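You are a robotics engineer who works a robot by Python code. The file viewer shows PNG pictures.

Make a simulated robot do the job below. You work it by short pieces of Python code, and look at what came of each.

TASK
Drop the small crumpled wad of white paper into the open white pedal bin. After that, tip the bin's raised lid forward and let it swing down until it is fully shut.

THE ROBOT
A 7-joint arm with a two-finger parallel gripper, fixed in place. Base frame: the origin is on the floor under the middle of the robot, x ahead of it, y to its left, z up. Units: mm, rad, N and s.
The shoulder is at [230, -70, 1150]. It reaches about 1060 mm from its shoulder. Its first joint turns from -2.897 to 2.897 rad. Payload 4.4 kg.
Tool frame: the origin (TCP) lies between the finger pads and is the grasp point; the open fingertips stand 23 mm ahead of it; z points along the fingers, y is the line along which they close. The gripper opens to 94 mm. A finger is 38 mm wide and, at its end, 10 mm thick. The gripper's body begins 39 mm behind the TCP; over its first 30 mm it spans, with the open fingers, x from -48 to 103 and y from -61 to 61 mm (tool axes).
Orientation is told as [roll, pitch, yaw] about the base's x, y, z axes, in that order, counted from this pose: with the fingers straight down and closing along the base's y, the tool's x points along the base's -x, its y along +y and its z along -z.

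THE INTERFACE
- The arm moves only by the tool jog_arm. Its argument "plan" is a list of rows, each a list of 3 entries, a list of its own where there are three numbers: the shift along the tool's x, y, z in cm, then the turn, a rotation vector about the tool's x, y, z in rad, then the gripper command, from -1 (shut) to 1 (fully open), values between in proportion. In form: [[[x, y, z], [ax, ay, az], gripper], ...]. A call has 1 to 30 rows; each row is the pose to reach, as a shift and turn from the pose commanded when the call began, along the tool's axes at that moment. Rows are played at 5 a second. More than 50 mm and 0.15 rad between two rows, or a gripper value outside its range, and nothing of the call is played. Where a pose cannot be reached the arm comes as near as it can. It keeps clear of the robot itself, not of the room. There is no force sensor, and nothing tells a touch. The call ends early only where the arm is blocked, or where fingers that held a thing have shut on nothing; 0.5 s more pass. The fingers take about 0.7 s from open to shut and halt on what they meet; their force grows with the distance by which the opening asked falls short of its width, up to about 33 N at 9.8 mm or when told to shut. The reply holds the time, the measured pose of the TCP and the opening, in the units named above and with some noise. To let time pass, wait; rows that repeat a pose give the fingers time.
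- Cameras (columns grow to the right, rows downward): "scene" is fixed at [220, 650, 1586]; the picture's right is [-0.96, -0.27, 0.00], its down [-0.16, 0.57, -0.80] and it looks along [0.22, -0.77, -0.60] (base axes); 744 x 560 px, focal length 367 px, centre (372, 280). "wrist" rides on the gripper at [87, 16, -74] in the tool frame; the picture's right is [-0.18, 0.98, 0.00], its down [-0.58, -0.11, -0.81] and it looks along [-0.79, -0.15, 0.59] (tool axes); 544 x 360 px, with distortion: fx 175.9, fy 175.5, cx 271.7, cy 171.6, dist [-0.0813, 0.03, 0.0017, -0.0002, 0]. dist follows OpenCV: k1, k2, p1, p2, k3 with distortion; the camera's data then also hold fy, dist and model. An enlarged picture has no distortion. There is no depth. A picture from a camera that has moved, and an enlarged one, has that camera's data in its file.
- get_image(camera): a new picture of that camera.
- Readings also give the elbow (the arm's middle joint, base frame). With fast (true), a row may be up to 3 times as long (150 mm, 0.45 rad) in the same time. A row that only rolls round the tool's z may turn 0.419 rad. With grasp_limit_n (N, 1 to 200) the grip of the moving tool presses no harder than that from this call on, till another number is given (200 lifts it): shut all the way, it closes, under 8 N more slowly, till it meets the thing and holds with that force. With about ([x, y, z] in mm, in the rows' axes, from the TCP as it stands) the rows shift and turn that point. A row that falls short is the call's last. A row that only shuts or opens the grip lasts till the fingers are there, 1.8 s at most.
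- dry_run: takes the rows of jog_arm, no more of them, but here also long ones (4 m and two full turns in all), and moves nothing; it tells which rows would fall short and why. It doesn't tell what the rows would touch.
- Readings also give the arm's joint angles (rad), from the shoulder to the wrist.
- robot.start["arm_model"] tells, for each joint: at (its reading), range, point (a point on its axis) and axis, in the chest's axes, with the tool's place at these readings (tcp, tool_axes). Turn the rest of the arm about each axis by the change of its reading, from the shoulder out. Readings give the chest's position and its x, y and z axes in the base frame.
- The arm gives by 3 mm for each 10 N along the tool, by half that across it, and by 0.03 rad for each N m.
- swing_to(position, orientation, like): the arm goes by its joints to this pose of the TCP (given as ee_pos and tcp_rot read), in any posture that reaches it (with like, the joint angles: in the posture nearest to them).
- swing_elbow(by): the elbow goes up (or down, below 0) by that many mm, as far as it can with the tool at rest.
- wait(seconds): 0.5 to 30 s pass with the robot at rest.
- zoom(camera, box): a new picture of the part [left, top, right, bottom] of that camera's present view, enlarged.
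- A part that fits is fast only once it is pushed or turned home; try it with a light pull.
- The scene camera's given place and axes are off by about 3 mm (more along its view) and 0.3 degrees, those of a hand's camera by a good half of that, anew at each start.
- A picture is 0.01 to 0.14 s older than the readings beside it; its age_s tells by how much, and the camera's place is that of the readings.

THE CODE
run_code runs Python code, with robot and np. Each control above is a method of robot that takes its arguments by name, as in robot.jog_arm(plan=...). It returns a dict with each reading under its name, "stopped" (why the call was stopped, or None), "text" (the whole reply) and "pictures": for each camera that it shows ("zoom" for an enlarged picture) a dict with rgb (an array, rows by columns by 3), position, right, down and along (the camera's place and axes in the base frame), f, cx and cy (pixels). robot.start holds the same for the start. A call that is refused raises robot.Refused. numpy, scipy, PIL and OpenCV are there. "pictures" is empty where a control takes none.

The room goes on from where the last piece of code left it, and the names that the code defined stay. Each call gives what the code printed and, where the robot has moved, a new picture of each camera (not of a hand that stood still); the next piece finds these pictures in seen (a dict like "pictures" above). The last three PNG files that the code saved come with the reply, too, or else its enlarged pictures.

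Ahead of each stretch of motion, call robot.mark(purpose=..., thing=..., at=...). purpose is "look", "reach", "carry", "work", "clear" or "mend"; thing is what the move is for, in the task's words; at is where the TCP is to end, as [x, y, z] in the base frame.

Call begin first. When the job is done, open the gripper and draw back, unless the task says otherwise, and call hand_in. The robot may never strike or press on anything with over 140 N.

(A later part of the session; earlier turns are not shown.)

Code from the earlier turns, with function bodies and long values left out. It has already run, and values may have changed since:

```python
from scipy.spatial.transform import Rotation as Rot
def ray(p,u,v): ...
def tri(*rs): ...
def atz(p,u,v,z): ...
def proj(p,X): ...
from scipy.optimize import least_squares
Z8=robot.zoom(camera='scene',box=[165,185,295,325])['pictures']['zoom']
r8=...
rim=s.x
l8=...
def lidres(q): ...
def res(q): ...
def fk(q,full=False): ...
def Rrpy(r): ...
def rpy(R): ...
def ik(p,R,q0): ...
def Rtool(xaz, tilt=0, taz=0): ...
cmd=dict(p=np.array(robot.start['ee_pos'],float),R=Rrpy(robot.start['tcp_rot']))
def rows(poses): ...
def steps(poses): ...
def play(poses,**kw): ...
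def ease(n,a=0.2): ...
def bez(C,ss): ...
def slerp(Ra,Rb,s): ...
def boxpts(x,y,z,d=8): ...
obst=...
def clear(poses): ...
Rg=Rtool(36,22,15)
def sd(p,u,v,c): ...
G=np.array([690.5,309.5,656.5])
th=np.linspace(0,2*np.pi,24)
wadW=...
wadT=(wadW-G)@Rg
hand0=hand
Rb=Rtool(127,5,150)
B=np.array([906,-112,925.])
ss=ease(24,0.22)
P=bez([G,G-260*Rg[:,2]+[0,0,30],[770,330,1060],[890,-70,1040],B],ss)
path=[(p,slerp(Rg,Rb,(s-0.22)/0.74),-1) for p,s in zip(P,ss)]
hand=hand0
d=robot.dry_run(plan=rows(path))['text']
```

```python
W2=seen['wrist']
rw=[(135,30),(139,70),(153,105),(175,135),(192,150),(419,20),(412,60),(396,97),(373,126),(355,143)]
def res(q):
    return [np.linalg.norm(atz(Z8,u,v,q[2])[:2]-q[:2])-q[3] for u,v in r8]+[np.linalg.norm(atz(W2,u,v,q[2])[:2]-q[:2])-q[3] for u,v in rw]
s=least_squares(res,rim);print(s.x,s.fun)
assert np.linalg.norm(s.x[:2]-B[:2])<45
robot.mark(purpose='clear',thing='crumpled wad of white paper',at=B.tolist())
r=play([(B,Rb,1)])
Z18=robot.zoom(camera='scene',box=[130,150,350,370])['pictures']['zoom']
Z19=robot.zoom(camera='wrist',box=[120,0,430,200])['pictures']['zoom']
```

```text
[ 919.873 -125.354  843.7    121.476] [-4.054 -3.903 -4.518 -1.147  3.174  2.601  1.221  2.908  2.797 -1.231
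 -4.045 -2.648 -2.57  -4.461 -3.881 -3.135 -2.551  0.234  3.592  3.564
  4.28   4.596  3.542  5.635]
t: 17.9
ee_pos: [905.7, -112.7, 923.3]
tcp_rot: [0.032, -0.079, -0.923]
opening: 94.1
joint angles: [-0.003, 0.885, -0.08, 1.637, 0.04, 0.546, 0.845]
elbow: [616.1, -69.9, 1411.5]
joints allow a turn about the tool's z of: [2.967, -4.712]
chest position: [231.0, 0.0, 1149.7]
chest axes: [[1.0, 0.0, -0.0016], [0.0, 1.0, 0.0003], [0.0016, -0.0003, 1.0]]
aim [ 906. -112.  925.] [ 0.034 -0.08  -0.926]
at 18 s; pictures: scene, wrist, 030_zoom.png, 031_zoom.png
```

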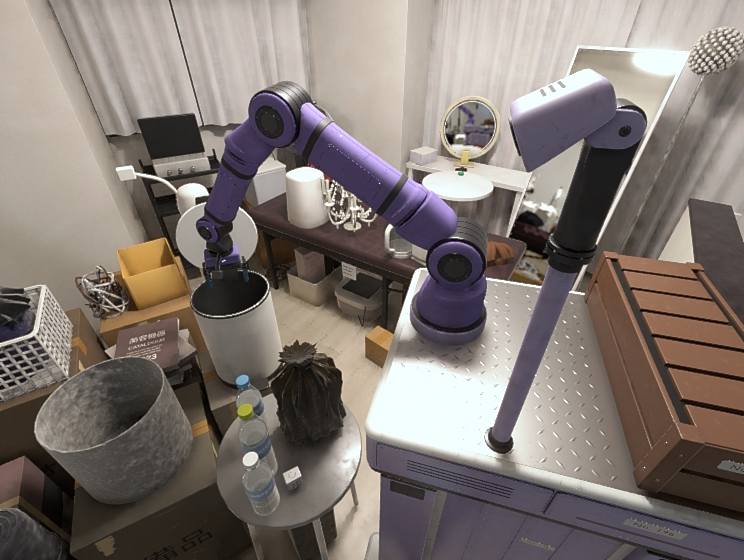

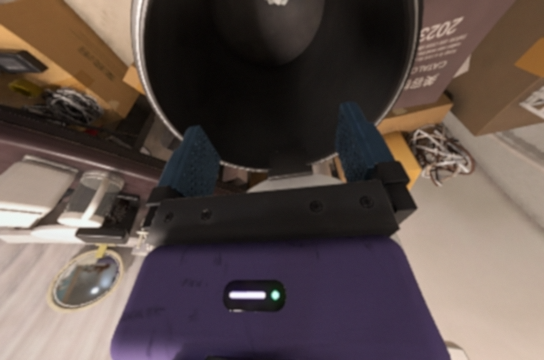

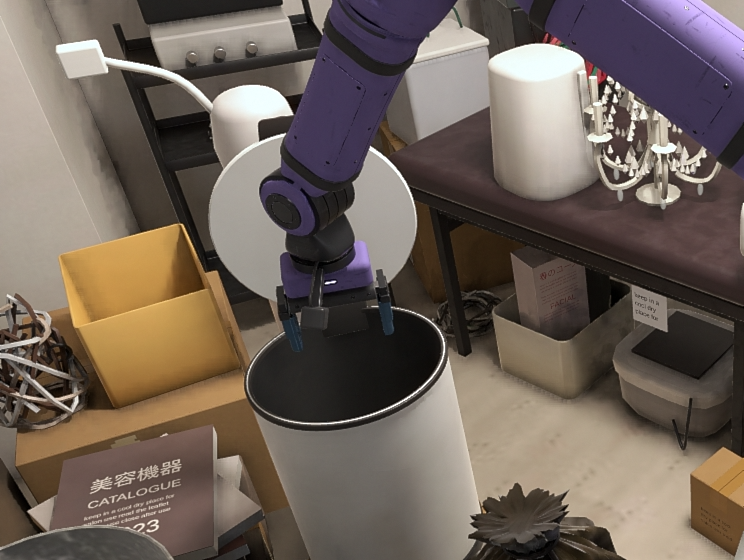

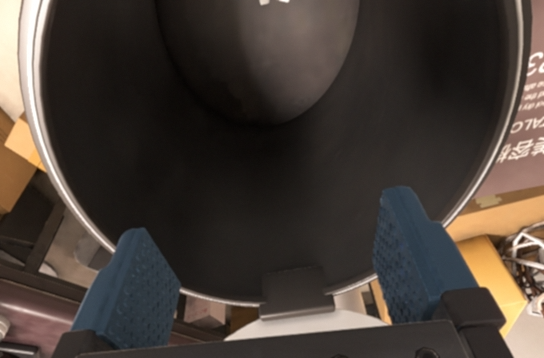

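```python
a,e=tri(ray(Z19,260,319),ray(Z8,401,326));print(a,e)
b_,e=tri(ray(Z19,335,311),ray(Z8,319,341));print(b_,e)
print(tri(ray(Z19,263,274),ray(Z8,407,376)),tri(ray(Z19,321,266),ray(Z8,336,391)))
r19=[(31,40),(37,110),(60,180),(100,238),(200,296),(250,303),(350,286),(460,207),(505,130),(521,50)]
def res(q):
    return [np.linalg.norm(atz(Z8,u,v,q[2])[:2]-q[:2]-q[4:6])-q[3] for u,v in r8]+[np.linalg.norm(atz(Z19,u,v,q[2])[:2]-q[:2])-q[3] for u,v in r19]+list(q[4:6]*.2)
s=least_squares(res,[*rim,0,0]);print(s.x,s.fun)
rim=s.x[:4].copy();rimW=rim.copy();rim[:2]+=s.x[4:6]
s=least_squares(lidres,[-1,1.7,120,5,125]);print(s.x,np.degrees(s.x[:2]),s.fun)
hm=(a+b_)/2;print(hm,np.degrees(np.arctan2(*(hm[:2]-rimW[:2])[::-1])))
az,t,R_,hz,hr=s.x
b=np.array([np.cos(az),np.sin(az),0]);H=np.array([*rim[:2],rim[2]+hz])+b*hr
for t_ in np.radians([90,94,100,105,110]):
    n=b*np.sin(t_)+np.array([0,0,1])*np.cos(t_)
    out=[]
    for uv in [(287,70),(281,41)]:
        o,d=ray(Z8,*uv);X=o+d*((H-o)@n)/(d@n);out+=[X,round(np.linalg.norm(X-H))]
    print(np.degrees(t_),*out)
```

```text
[ 978.906 -261.129  843.82 ] [2.0366899639822544, 2.036689963982071]
[ 954.739 -130.692  916.452] [3.026221808820593, 3.0262218088207455]
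(array([ 985.226, -260.041,  785.992]), [0.43313218127617115, 0.4331321812761656]) (array([1051.853, -238.866,  769.298]), [1.310278756087774, 1.310278756087526])
[ 924.23  -124.757  844.591  120.231   -8.638   -0.145] [ 0.03  -0.618 -2.562 -0.661  2.326  0.805 -1.139  0.724  1.443 -1.159
 -2.6    1.3    1.948  0.061 -0.395 -1.156 -0.528  1.411  1.519 -0.568
 -1.765  0.585  0.863  0.137 -1.728 -0.029]
[ -0.915   1.639 124.322   4.586 124.15 ] [-52.449  93.912] [-0.668 -0.314  0.077 -1.108 -0.233  0.973  0.822  0.949  0.38  -1.079
 -1.015  0.411  1.268  0.245 -0.435  0.546 -0.683 -0.816]
[ 966.822 -195.91   880.136] -59.09542395681696
90.0 [ 990.022 -224.279 1102.927] 254 [ 988.781 -225.233 1126.428] 277
94.0 [1001.444 -237.247 1095.762] 247 [1001.258 -239.437 1118.969] 270
100.0 [1017.638 -255.633 1085.603] 240 [1019.006 -259.642 1108.36 ] 263
105.00000000000001 [1030.549 -270.292 1077.503] 236 [1033.206 -275.809 1099.871] 260
110.0 [1043.164 -284.615 1069.589] 235 [1047.124 -291.654 1091.551] 258
at 18 s; pictures: none, as the robot has not moved
```

```python
Rl=Rtool(127,8,150)
L1=np.array([975,-193,1175.])
ss=ease(10,0.3)
P=bez([B,B+[5,-5,150],[930,-140,1165],L1],ss)
path=[(p,slerp(Rb,Rl,s),max(-1,1-2.5*s)) for p,s in zip(P,ss)]
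print(steps(path))
d=robot.dry_run(plan=rows(path+[(np.array([1050,-295,1165.]),Rl,-1),(np.array([1050,-295,1100.]),Rl,-1)]))['text'];print(d)
robot.mark(purpose='reach',thing="bin's raised lid",at=[1040,-280,1105])
r=play(path)
Z20=robot.zoom(camera='scene',box=[110,110,350,350])['pictures']['zoom']
Z21=robot.zoom(camera='wrist',box=[120,0,430,200])['pictures']['zoom']
```

```text
(np.float64(41.655056356310425), 0.0074799825085471615)
every row is in reach
t: 20.7
ee_pos: [975.4, -192.8, 1174.3]
tcp_rot: [0.052, -0.128, -0.924]
opening: 58.3
joint angles: [0.082, 0.707, -0.119, 1.276, 0.035, 1.031, 0.738]
elbow: [560.9, -105.1, 1474.7]
joints allow a turn about the tool's z of: [2.793, -4.189]
chest position: [231.0, -0.2, 1149.7]
chest axes: [[1.0, -0.0001, -0.0016], [0.0001, 1.0, 0.0004], [0.0016, -0.0004, 1.0]]
aim [ 975. -193. 1175.] [ 0.055 -0.128 -0.929]
at 21 s; pictures: scene, wrist, 035_zoom.png, 036_zoom.png
```

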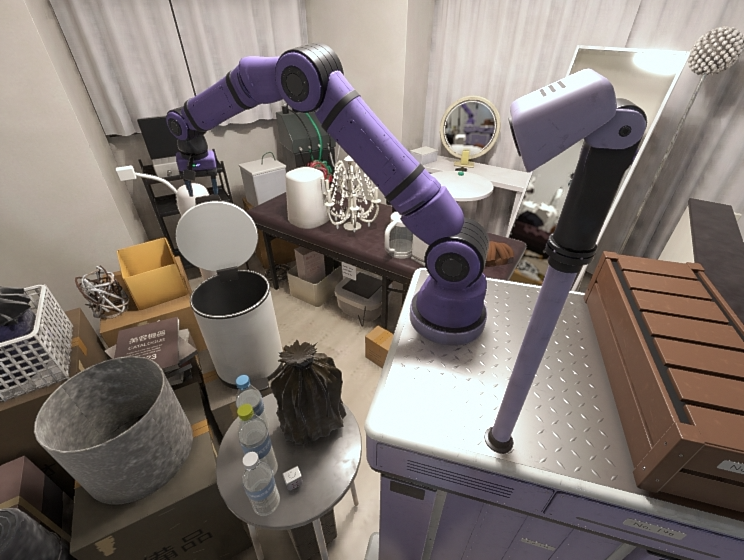

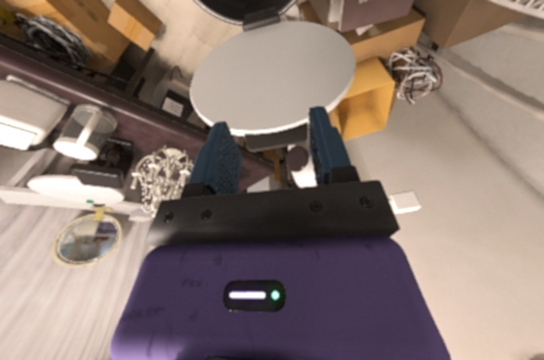

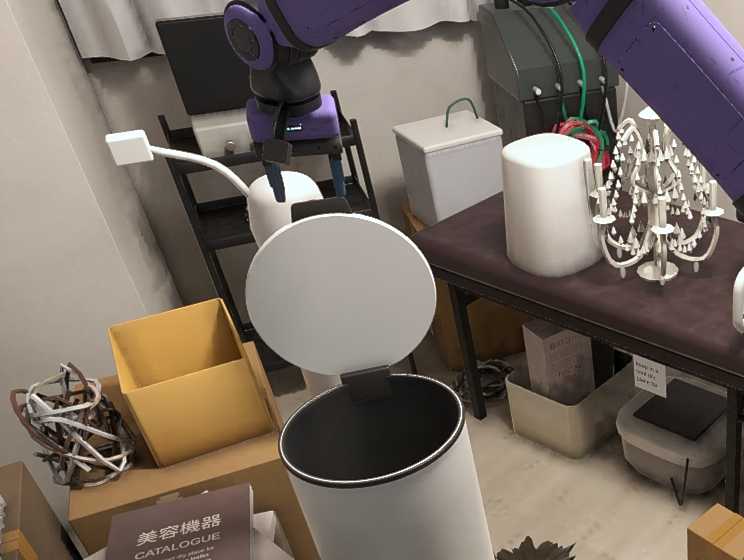

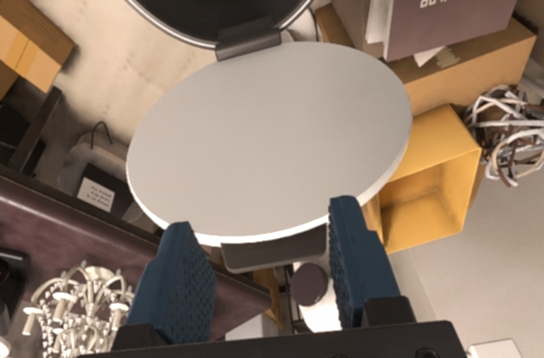

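```python
g=robot.get_image(camera='wrist');print(g['text'],g.get('opening'))
l21=[(128,165),(138,125),(170,88),(205,67),(310,42),(360,51),(395,75),(412,115),(403,153),(375,185),(300,226),(240,236),(160,218),(138,197)]
def lidres2(q):
    C=q[:3];az,t,R=q[3:6]
    b=np.array([np.cos(az),np.sin(az),0]);n=b*np.sin(t)+np.array([0,0,1])*np.cos(t)
    out=[]
    for p,L,off in((Z8,l8,q[6:9]),(Z21,l21,0)):
        for uu,vv in L:
            o,d=ray(p,uu,vv);o=o+off;X=o+d*((C-o)@n)/(d@n);out.append(np.linalg.norm(X-C)-R)
    return out+list(q[6:9]*.2)
s=least_squares(lidres2,[1000,-230,975,-.92,1.7,124,0,0,0]);print(s.x,np.degrees(s.x[3:5]),s.fun)
C=s.x[:3];az,t,R_=s.x[3:6];b=np.array([np.cos(az),np.sin(az),0]);u=-b*np.cos(t)+np.array([0,0,1])*np.sin(t)
print('top',C+R_*u,'bottom',C-R_*u)
print('hinge',tri(ray(Z21,217,59),ray(Z8,401,326),ray(Z19,260,319)),tri(ray(Z21,281,42),ray(Z8,319,341),ray(Z19,335,311)))
print('tab',tri(ray(Z21,228,269),ray(Z8,327,39)),tri(ray(Z21,325,254),ray(Z8,235,50)))
print('white thing',tri(ray(Z21,325,315),ray(Z20,285,185)))
```

```text
taken None
[1006.797 -230.587  968.493   -0.924    1.637  125.2      5.61     4.867
   -0.709] [-52.957  93.813] [-0.704 -0.464 -0.067 -1.15  -0.135  1.16   0.951  0.904  0.13  -1.467
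 -1.369  0.582  1.559  0.476 -0.341 -0.678  0.528  1.328 -1.199  0.194
  0.198 -1.022  0.002  1.195  0.156 -0.133 -0.399  0.006 -0.239  1.122
  0.973 -0.142]
top [1011.812 -237.232 1093.416] bottom [1001.782 -223.942  843.571]
hinge (array([ 970.016, -245.404,  854.171]), [2.492133736616042, 3.7947195562553575, 2.3502195083959565]) (array([1023.675, -202.202,  857.493]), [2.222919591205849, 4.942391219199765, 2.970770681931398])
tab (array([ 992.049, -277.385, 1103.98 ]), [2.12496655462816, 2.124966554627795]) (array([1041.591, -227.92 , 1111.177]), [3.8399220725517442, 3.8399220725519556])
white thing (array([1142.397, -343.102, 1081.422]), [2.3717480215782287, 2.371748021578315])
at 23 s; pictures: none, as the robot has not moved
```

```python
Z22=robot.zoom(camera='wrist',box=[210,110,345,200])['pictures']['zoom']
Z23=robot.zoom(camera='scene',box=[110,140,250,245])['pictures']['zoom']
Z24=robot.zoom(camera='wrist',box=[260,110,460,245])['pictures']['zoom']
```

```text
at 24 s; pictures: 039_zoom.png, 040_zoom.png, 041_zoom.png
```

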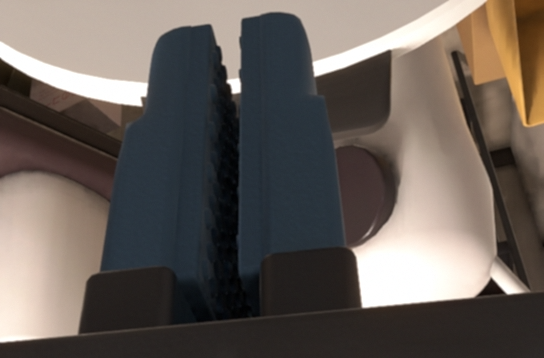

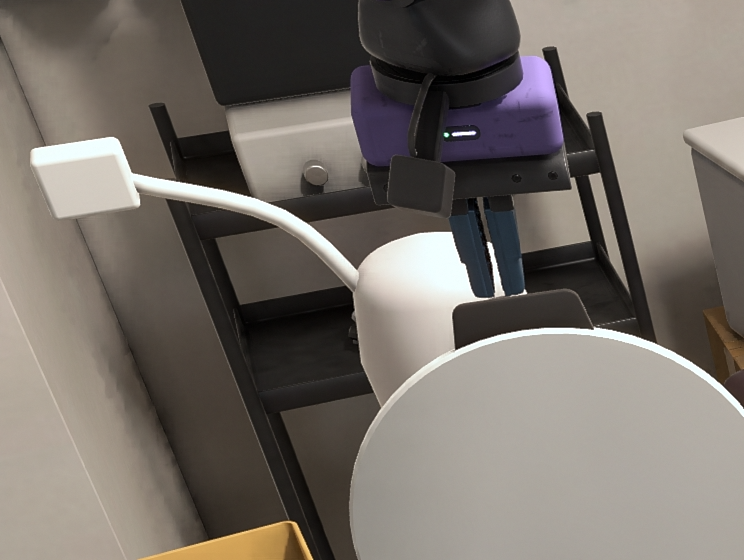

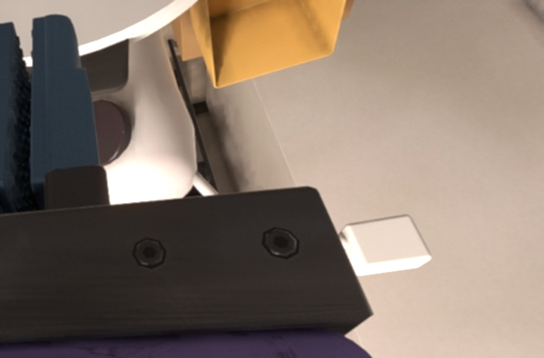

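```python
print(tri(ray(Z22,497,266),ray(Z23,357,283)),tri(ray(Z24,388,240),ray(Z23,85,182)))
print('tab corner',tri(ray(Z22,386,126),ray(Z23,456,306)))
n=b*np.sin(t)+np.array([0,0,1])*np.cos(t)
for off in (6,10,14,18):
    out=[]
    for p,uv in ((Z21,(277,264)),(Z21,(223,262)),(Z21,(327,248)),(Z8,(281,42))):
        o,d=ray(p,*uv);X=o+d*((C+n*off-o)@n)/(d@n);out.append(X)
    print(off,*out)
T=np.array([1020,-249,1113.])
print(ik(T+b*48+[0,0,-10],Rl,np.array(r['joint angles'])))
```

```text
(array([1247.497, -369.509, 1046.389]), [4.108989835886451, 4.10898983588578]) (array([1336.521, -277.309, 1137.958]), [0.4474654059576847, 0.44746540595779394])
tab corner (array([1041.438, -228.866, 1111.163]), [3.370362800882564, 3.370362800882343])
6 [1016.157 -243.299 1115.121] [ 985.301 -265.798 1105.677] [1043.97  -221.813 1109.203] [1009.324 -248.316 1113.444]
10 [1018.236 -246.508 1112.189] [ 986.646 -269.542 1102.52 ] [1046.711 -224.51  1106.13 ] [1011.909 -251.258 1111.896]
14 [1020.315 -249.716 1109.257] [ 987.991 -273.286 1099.363] [1049.452 -227.207 1103.057] [1014.494 -254.2   1110.349]
18 [1022.394 -252.924 1106.325] [ 989.336 -277.03  1096.207] [1052.193 -229.904 1099.984] [1017.08  -257.142 1108.801]
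(array([ 0.245,  1.004, -0.018,  0.876, -0.025,  1.126,  0.681]), np.float64(0.0004335785186429394))
at 24 s; pictures: none, as the robot has not moved
```

```python
T=np.array([1019,-248,1111.]);up=np.array([0,0,1.])
L2=T+b*44+up*(-3)
ss=ease(7,0.3)
P=bez([L1,T+b*30+up*68,T+b*52+up*55,L2],ss)
print(np.c_[(P-T)@b,(P-T)[:,2]])
path=[(p,Rl,-1) for p in P]
robot.mark(purpose='reach',thing="bin's raised lid",at=L2.tolist())
r=play(path)
assert r['stopped'] is None
H=np.array([1001,-224,848.]);ax=np.cross(up,-b)
def tab(dth): return H+Rot.from_rotvec(ax*np.radians(dth)).apply(T-H)
ss=ease(15,0.2)
P=[tab(-5+33*s)+b*21-up*(3*min(1,s*5)) for s in ss]
path=[(p,Rl,-1) for p in P];print(np.array(P),steps(path))
robot.mark(purpose='work',thing="bin's raised lid",at=P[-1].tolist())
r=play(path)
Z25=robot.zoom(camera='scene',box=[110,130,350,400])['pictures']['zoom']
```

```text
[[-62.483  64.285]
 [-38.758  64.663]
 [ -5.707  63.021]
 [ 26.158  54.478]
 [ 44.523  28.425]
 [ 44.918   4.82 ]
 [ 44.     -3.   ]]
t: 25.8
ee_pos: [1047.6, -283.5, 1108.0]
tcp_rot: [0.05, -0.123, -0.925]
opening: 0.0
joint angles: [0.202, 0.993, -0.108, 0.888, 0.059, 1.133, 0.642]
elbow: [635.8, -158.5, 1369.2]
joints allow a turn about the tool's z of: [2.618, -4.014]
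chest position: [231.2, -0.4, 1149.7]
chest axes: [[1.0, -0.0002, -0.0017], [0.0002, 1.0, 0.0006], [0.0017, -0.0006, 1.0]]
aim [1045.507 -283.12  1108.   ] [ 0.055 -0.128 -0.929]
[[1044.13  -281.297 1107.592]
 [1040.356 -276.296 1108.11 ]
 [1034.04  -267.927 1108.638]
 [1026.429 -257.843 1108.845]
 [1018.788 -247.719 1109.564]
 [1011.135 -237.58  1109.674]
 [1003.488 -227.448 1109.175]
 [ 995.864 -217.346 1108.067]
 [ 988.281 -207.299 1106.353]
 [ 980.757 -197.329 1104.038]
 [ 973.307 -187.459 1101.125]
 [ 965.951 -177.712 1097.623]
 [ 959.913 -169.712 1094.265]
 [ 956.334 -164.97  1092.062]
 [ 955.154 -163.407 1091.299]] (np.float64(12.70373156804057), 0.0)
t: 28.9
ee_pos: [956.6, -164.6, 1090.6]
tcp_rot: [0.05, -0.125, -0.922]
opening: 0.0
joint angles: [0.033, 0.737, -0.129, 1.438, 0.044, 0.845, 0.77]
elbow: [572.5, -87.5, 1467.0]
joints allow a turn about the tool's z of: [2.793, -4.363]
chest position: [231.0, -0.1, 1149.7]
chest axes: [[1.0, -0.0001, -0.0016], [0.0001, 1.0, 0.0003], [0.0016, -0.0003, 1.0]]
aim [ 955.154 -163.407 1091.299] [ 0.055 -0.128 -0.929]
at 29 s; pictures: scene, wrist, 044_zoom.png
```

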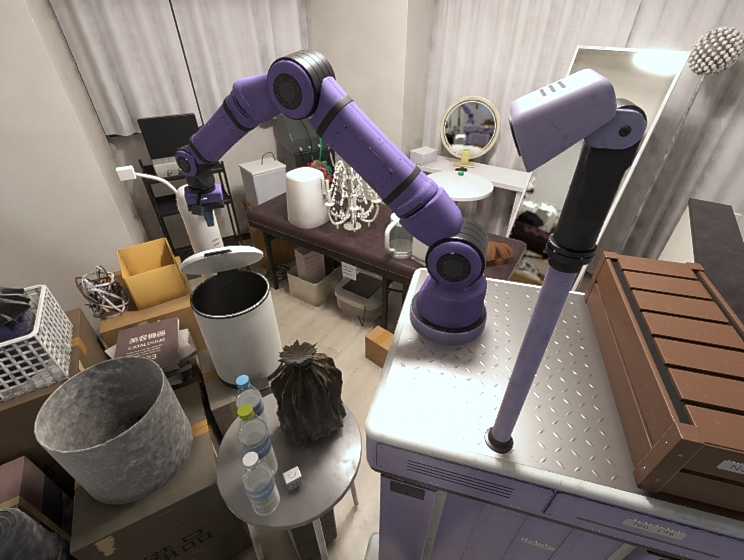

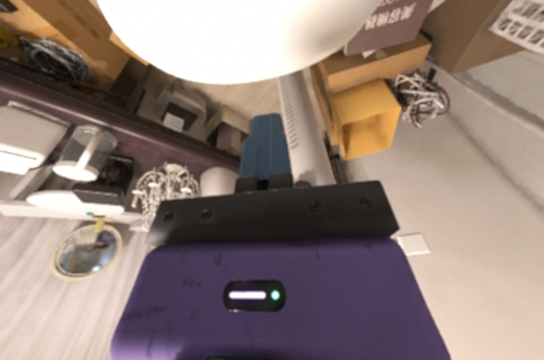

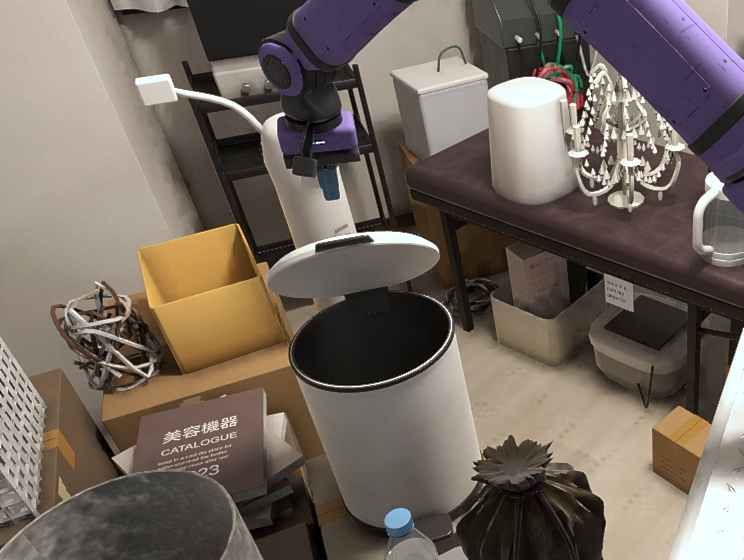

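```python
r=robot.wait(seconds=1.5);print(r['t'])
Z26=robot.zoom(camera='scene',box=[165,245,305,350])['pictures']['zoom']
Z27=robot.zoom(camera='scene',box=[130,180,350,400])['pictures']['zoom']
```

```text
31.0
at 31 s; pictures: scene, wrist, 047_zoom.png, 048_zoom.png
```

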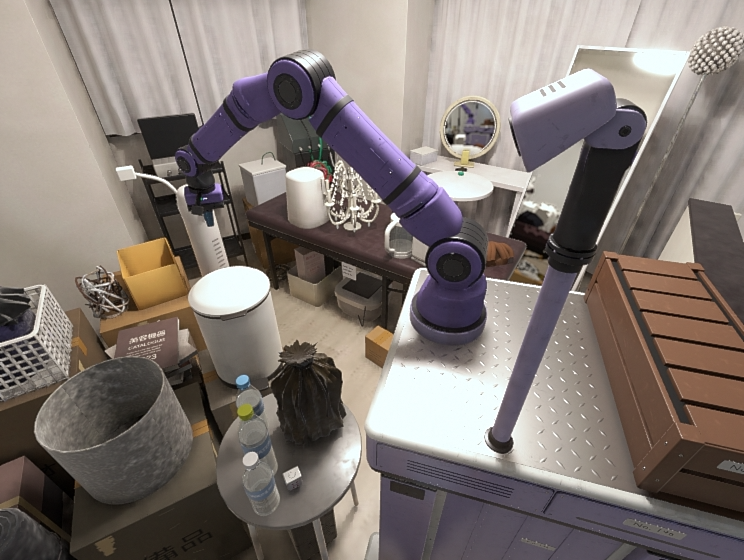

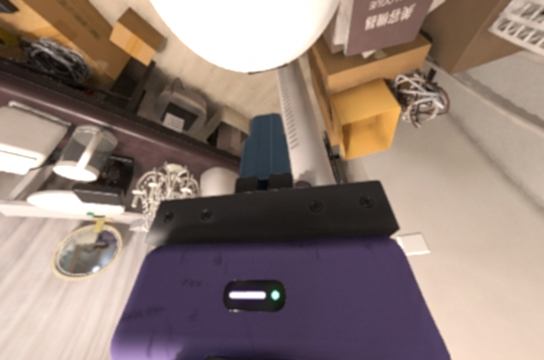

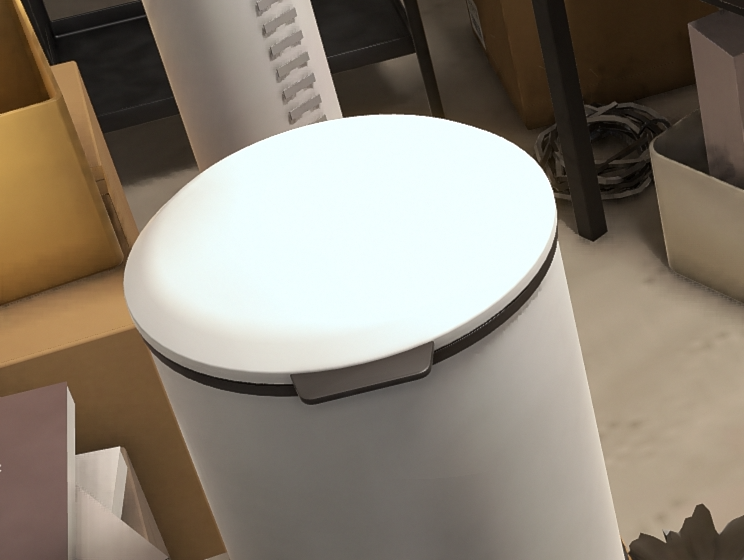

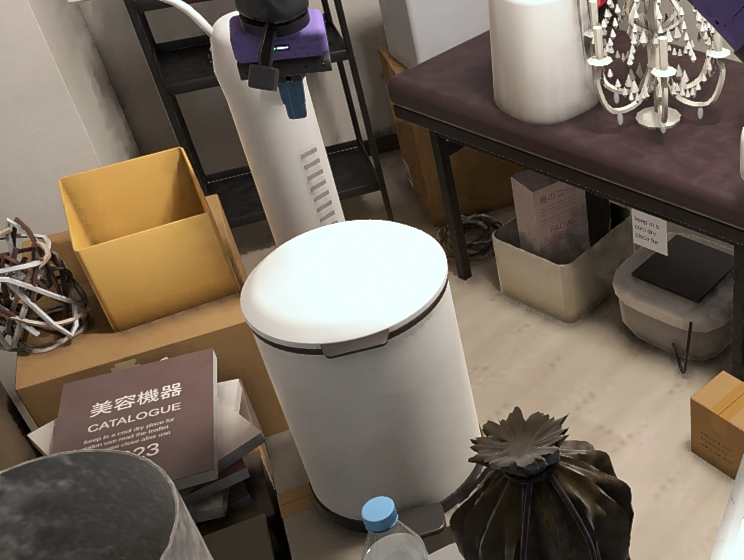

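```python
E=np.array([850,-110,1180.]);p0=cmd['p'].copy()
path=[(p0+(E-p0)*s,Rl,min(1,-0.6+3*s)) for s in ease(6,0.3)]
robot.mark(purpose='clear',thing="bin's lid",at=E.tolist())
r=play(path)
Z28=robot.zoom(camera='scene',box=[165,245,305,350])['pictures']['zoom']
Z29=robot.zoom(camera='scene',box=[200,400,330,530])['pictures']['zoom']
```

```text
t: 32.6
ee_pos: [850.7, -108.3, 1181.3]
tcp_rot: [0.058, -0.128, -0.925]
opening: 93.5
joint angles: [-0.073, 0.431, -0.155, 1.742, 0.009, 0.845, 0.852]
elbow: [460.3, -58.3, 1553.3]
joints allow a turn about the tool's z of: [2.967, -4.712]
chest position: [230.8, 0.0, 1149.8]
chest axes: [[1.0, 0.0, -0.0014], [0.0, 1.0, 0.0002], [0.0014, -0.0002, 1.0]]
aim [ 850. -110. 1180.] [ 0.055 -0.128 -0.929]
at 33 s; pictures: scene, wrist, 051_zoom.png, 052_zoom.png
```

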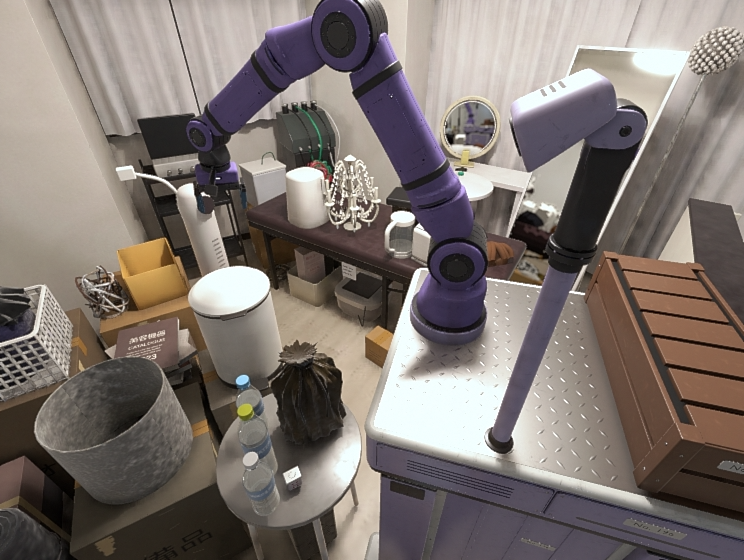

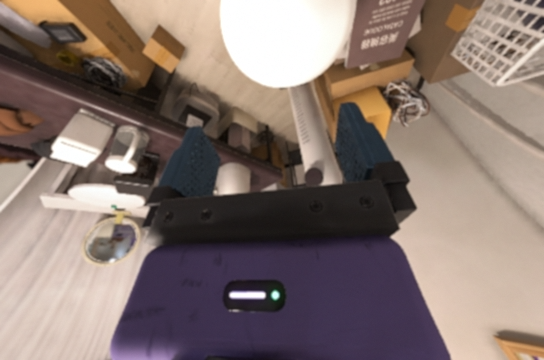

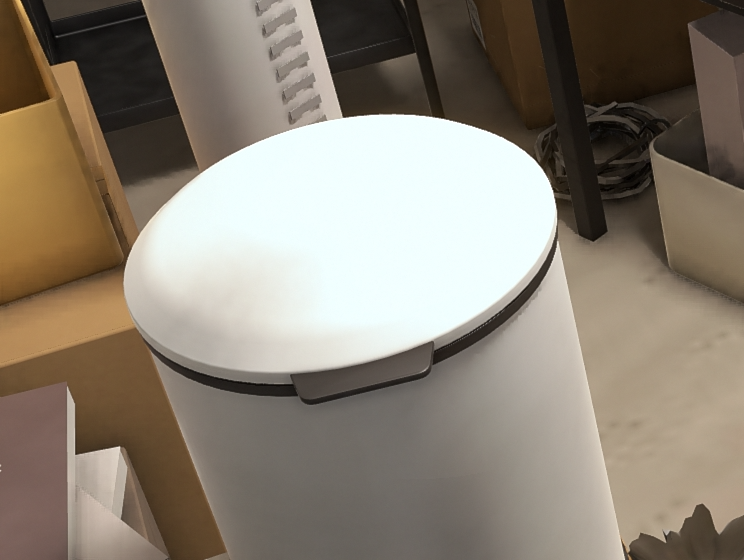

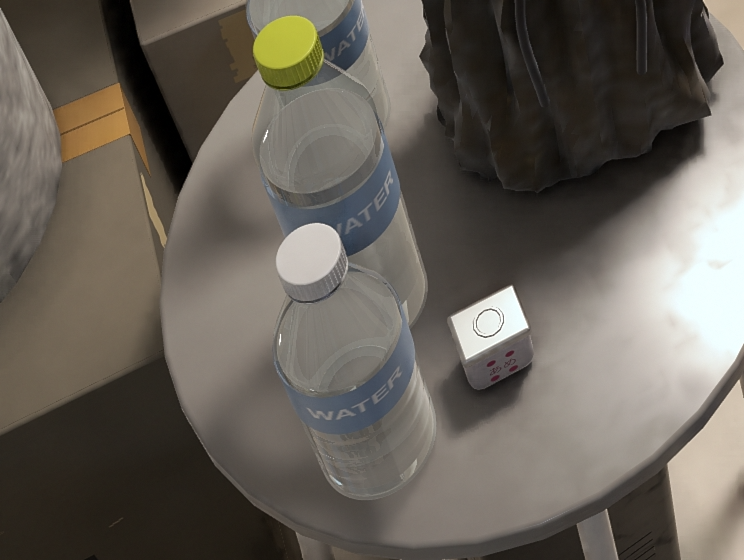

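Request:
hand_in()

```text
Handed in.
```

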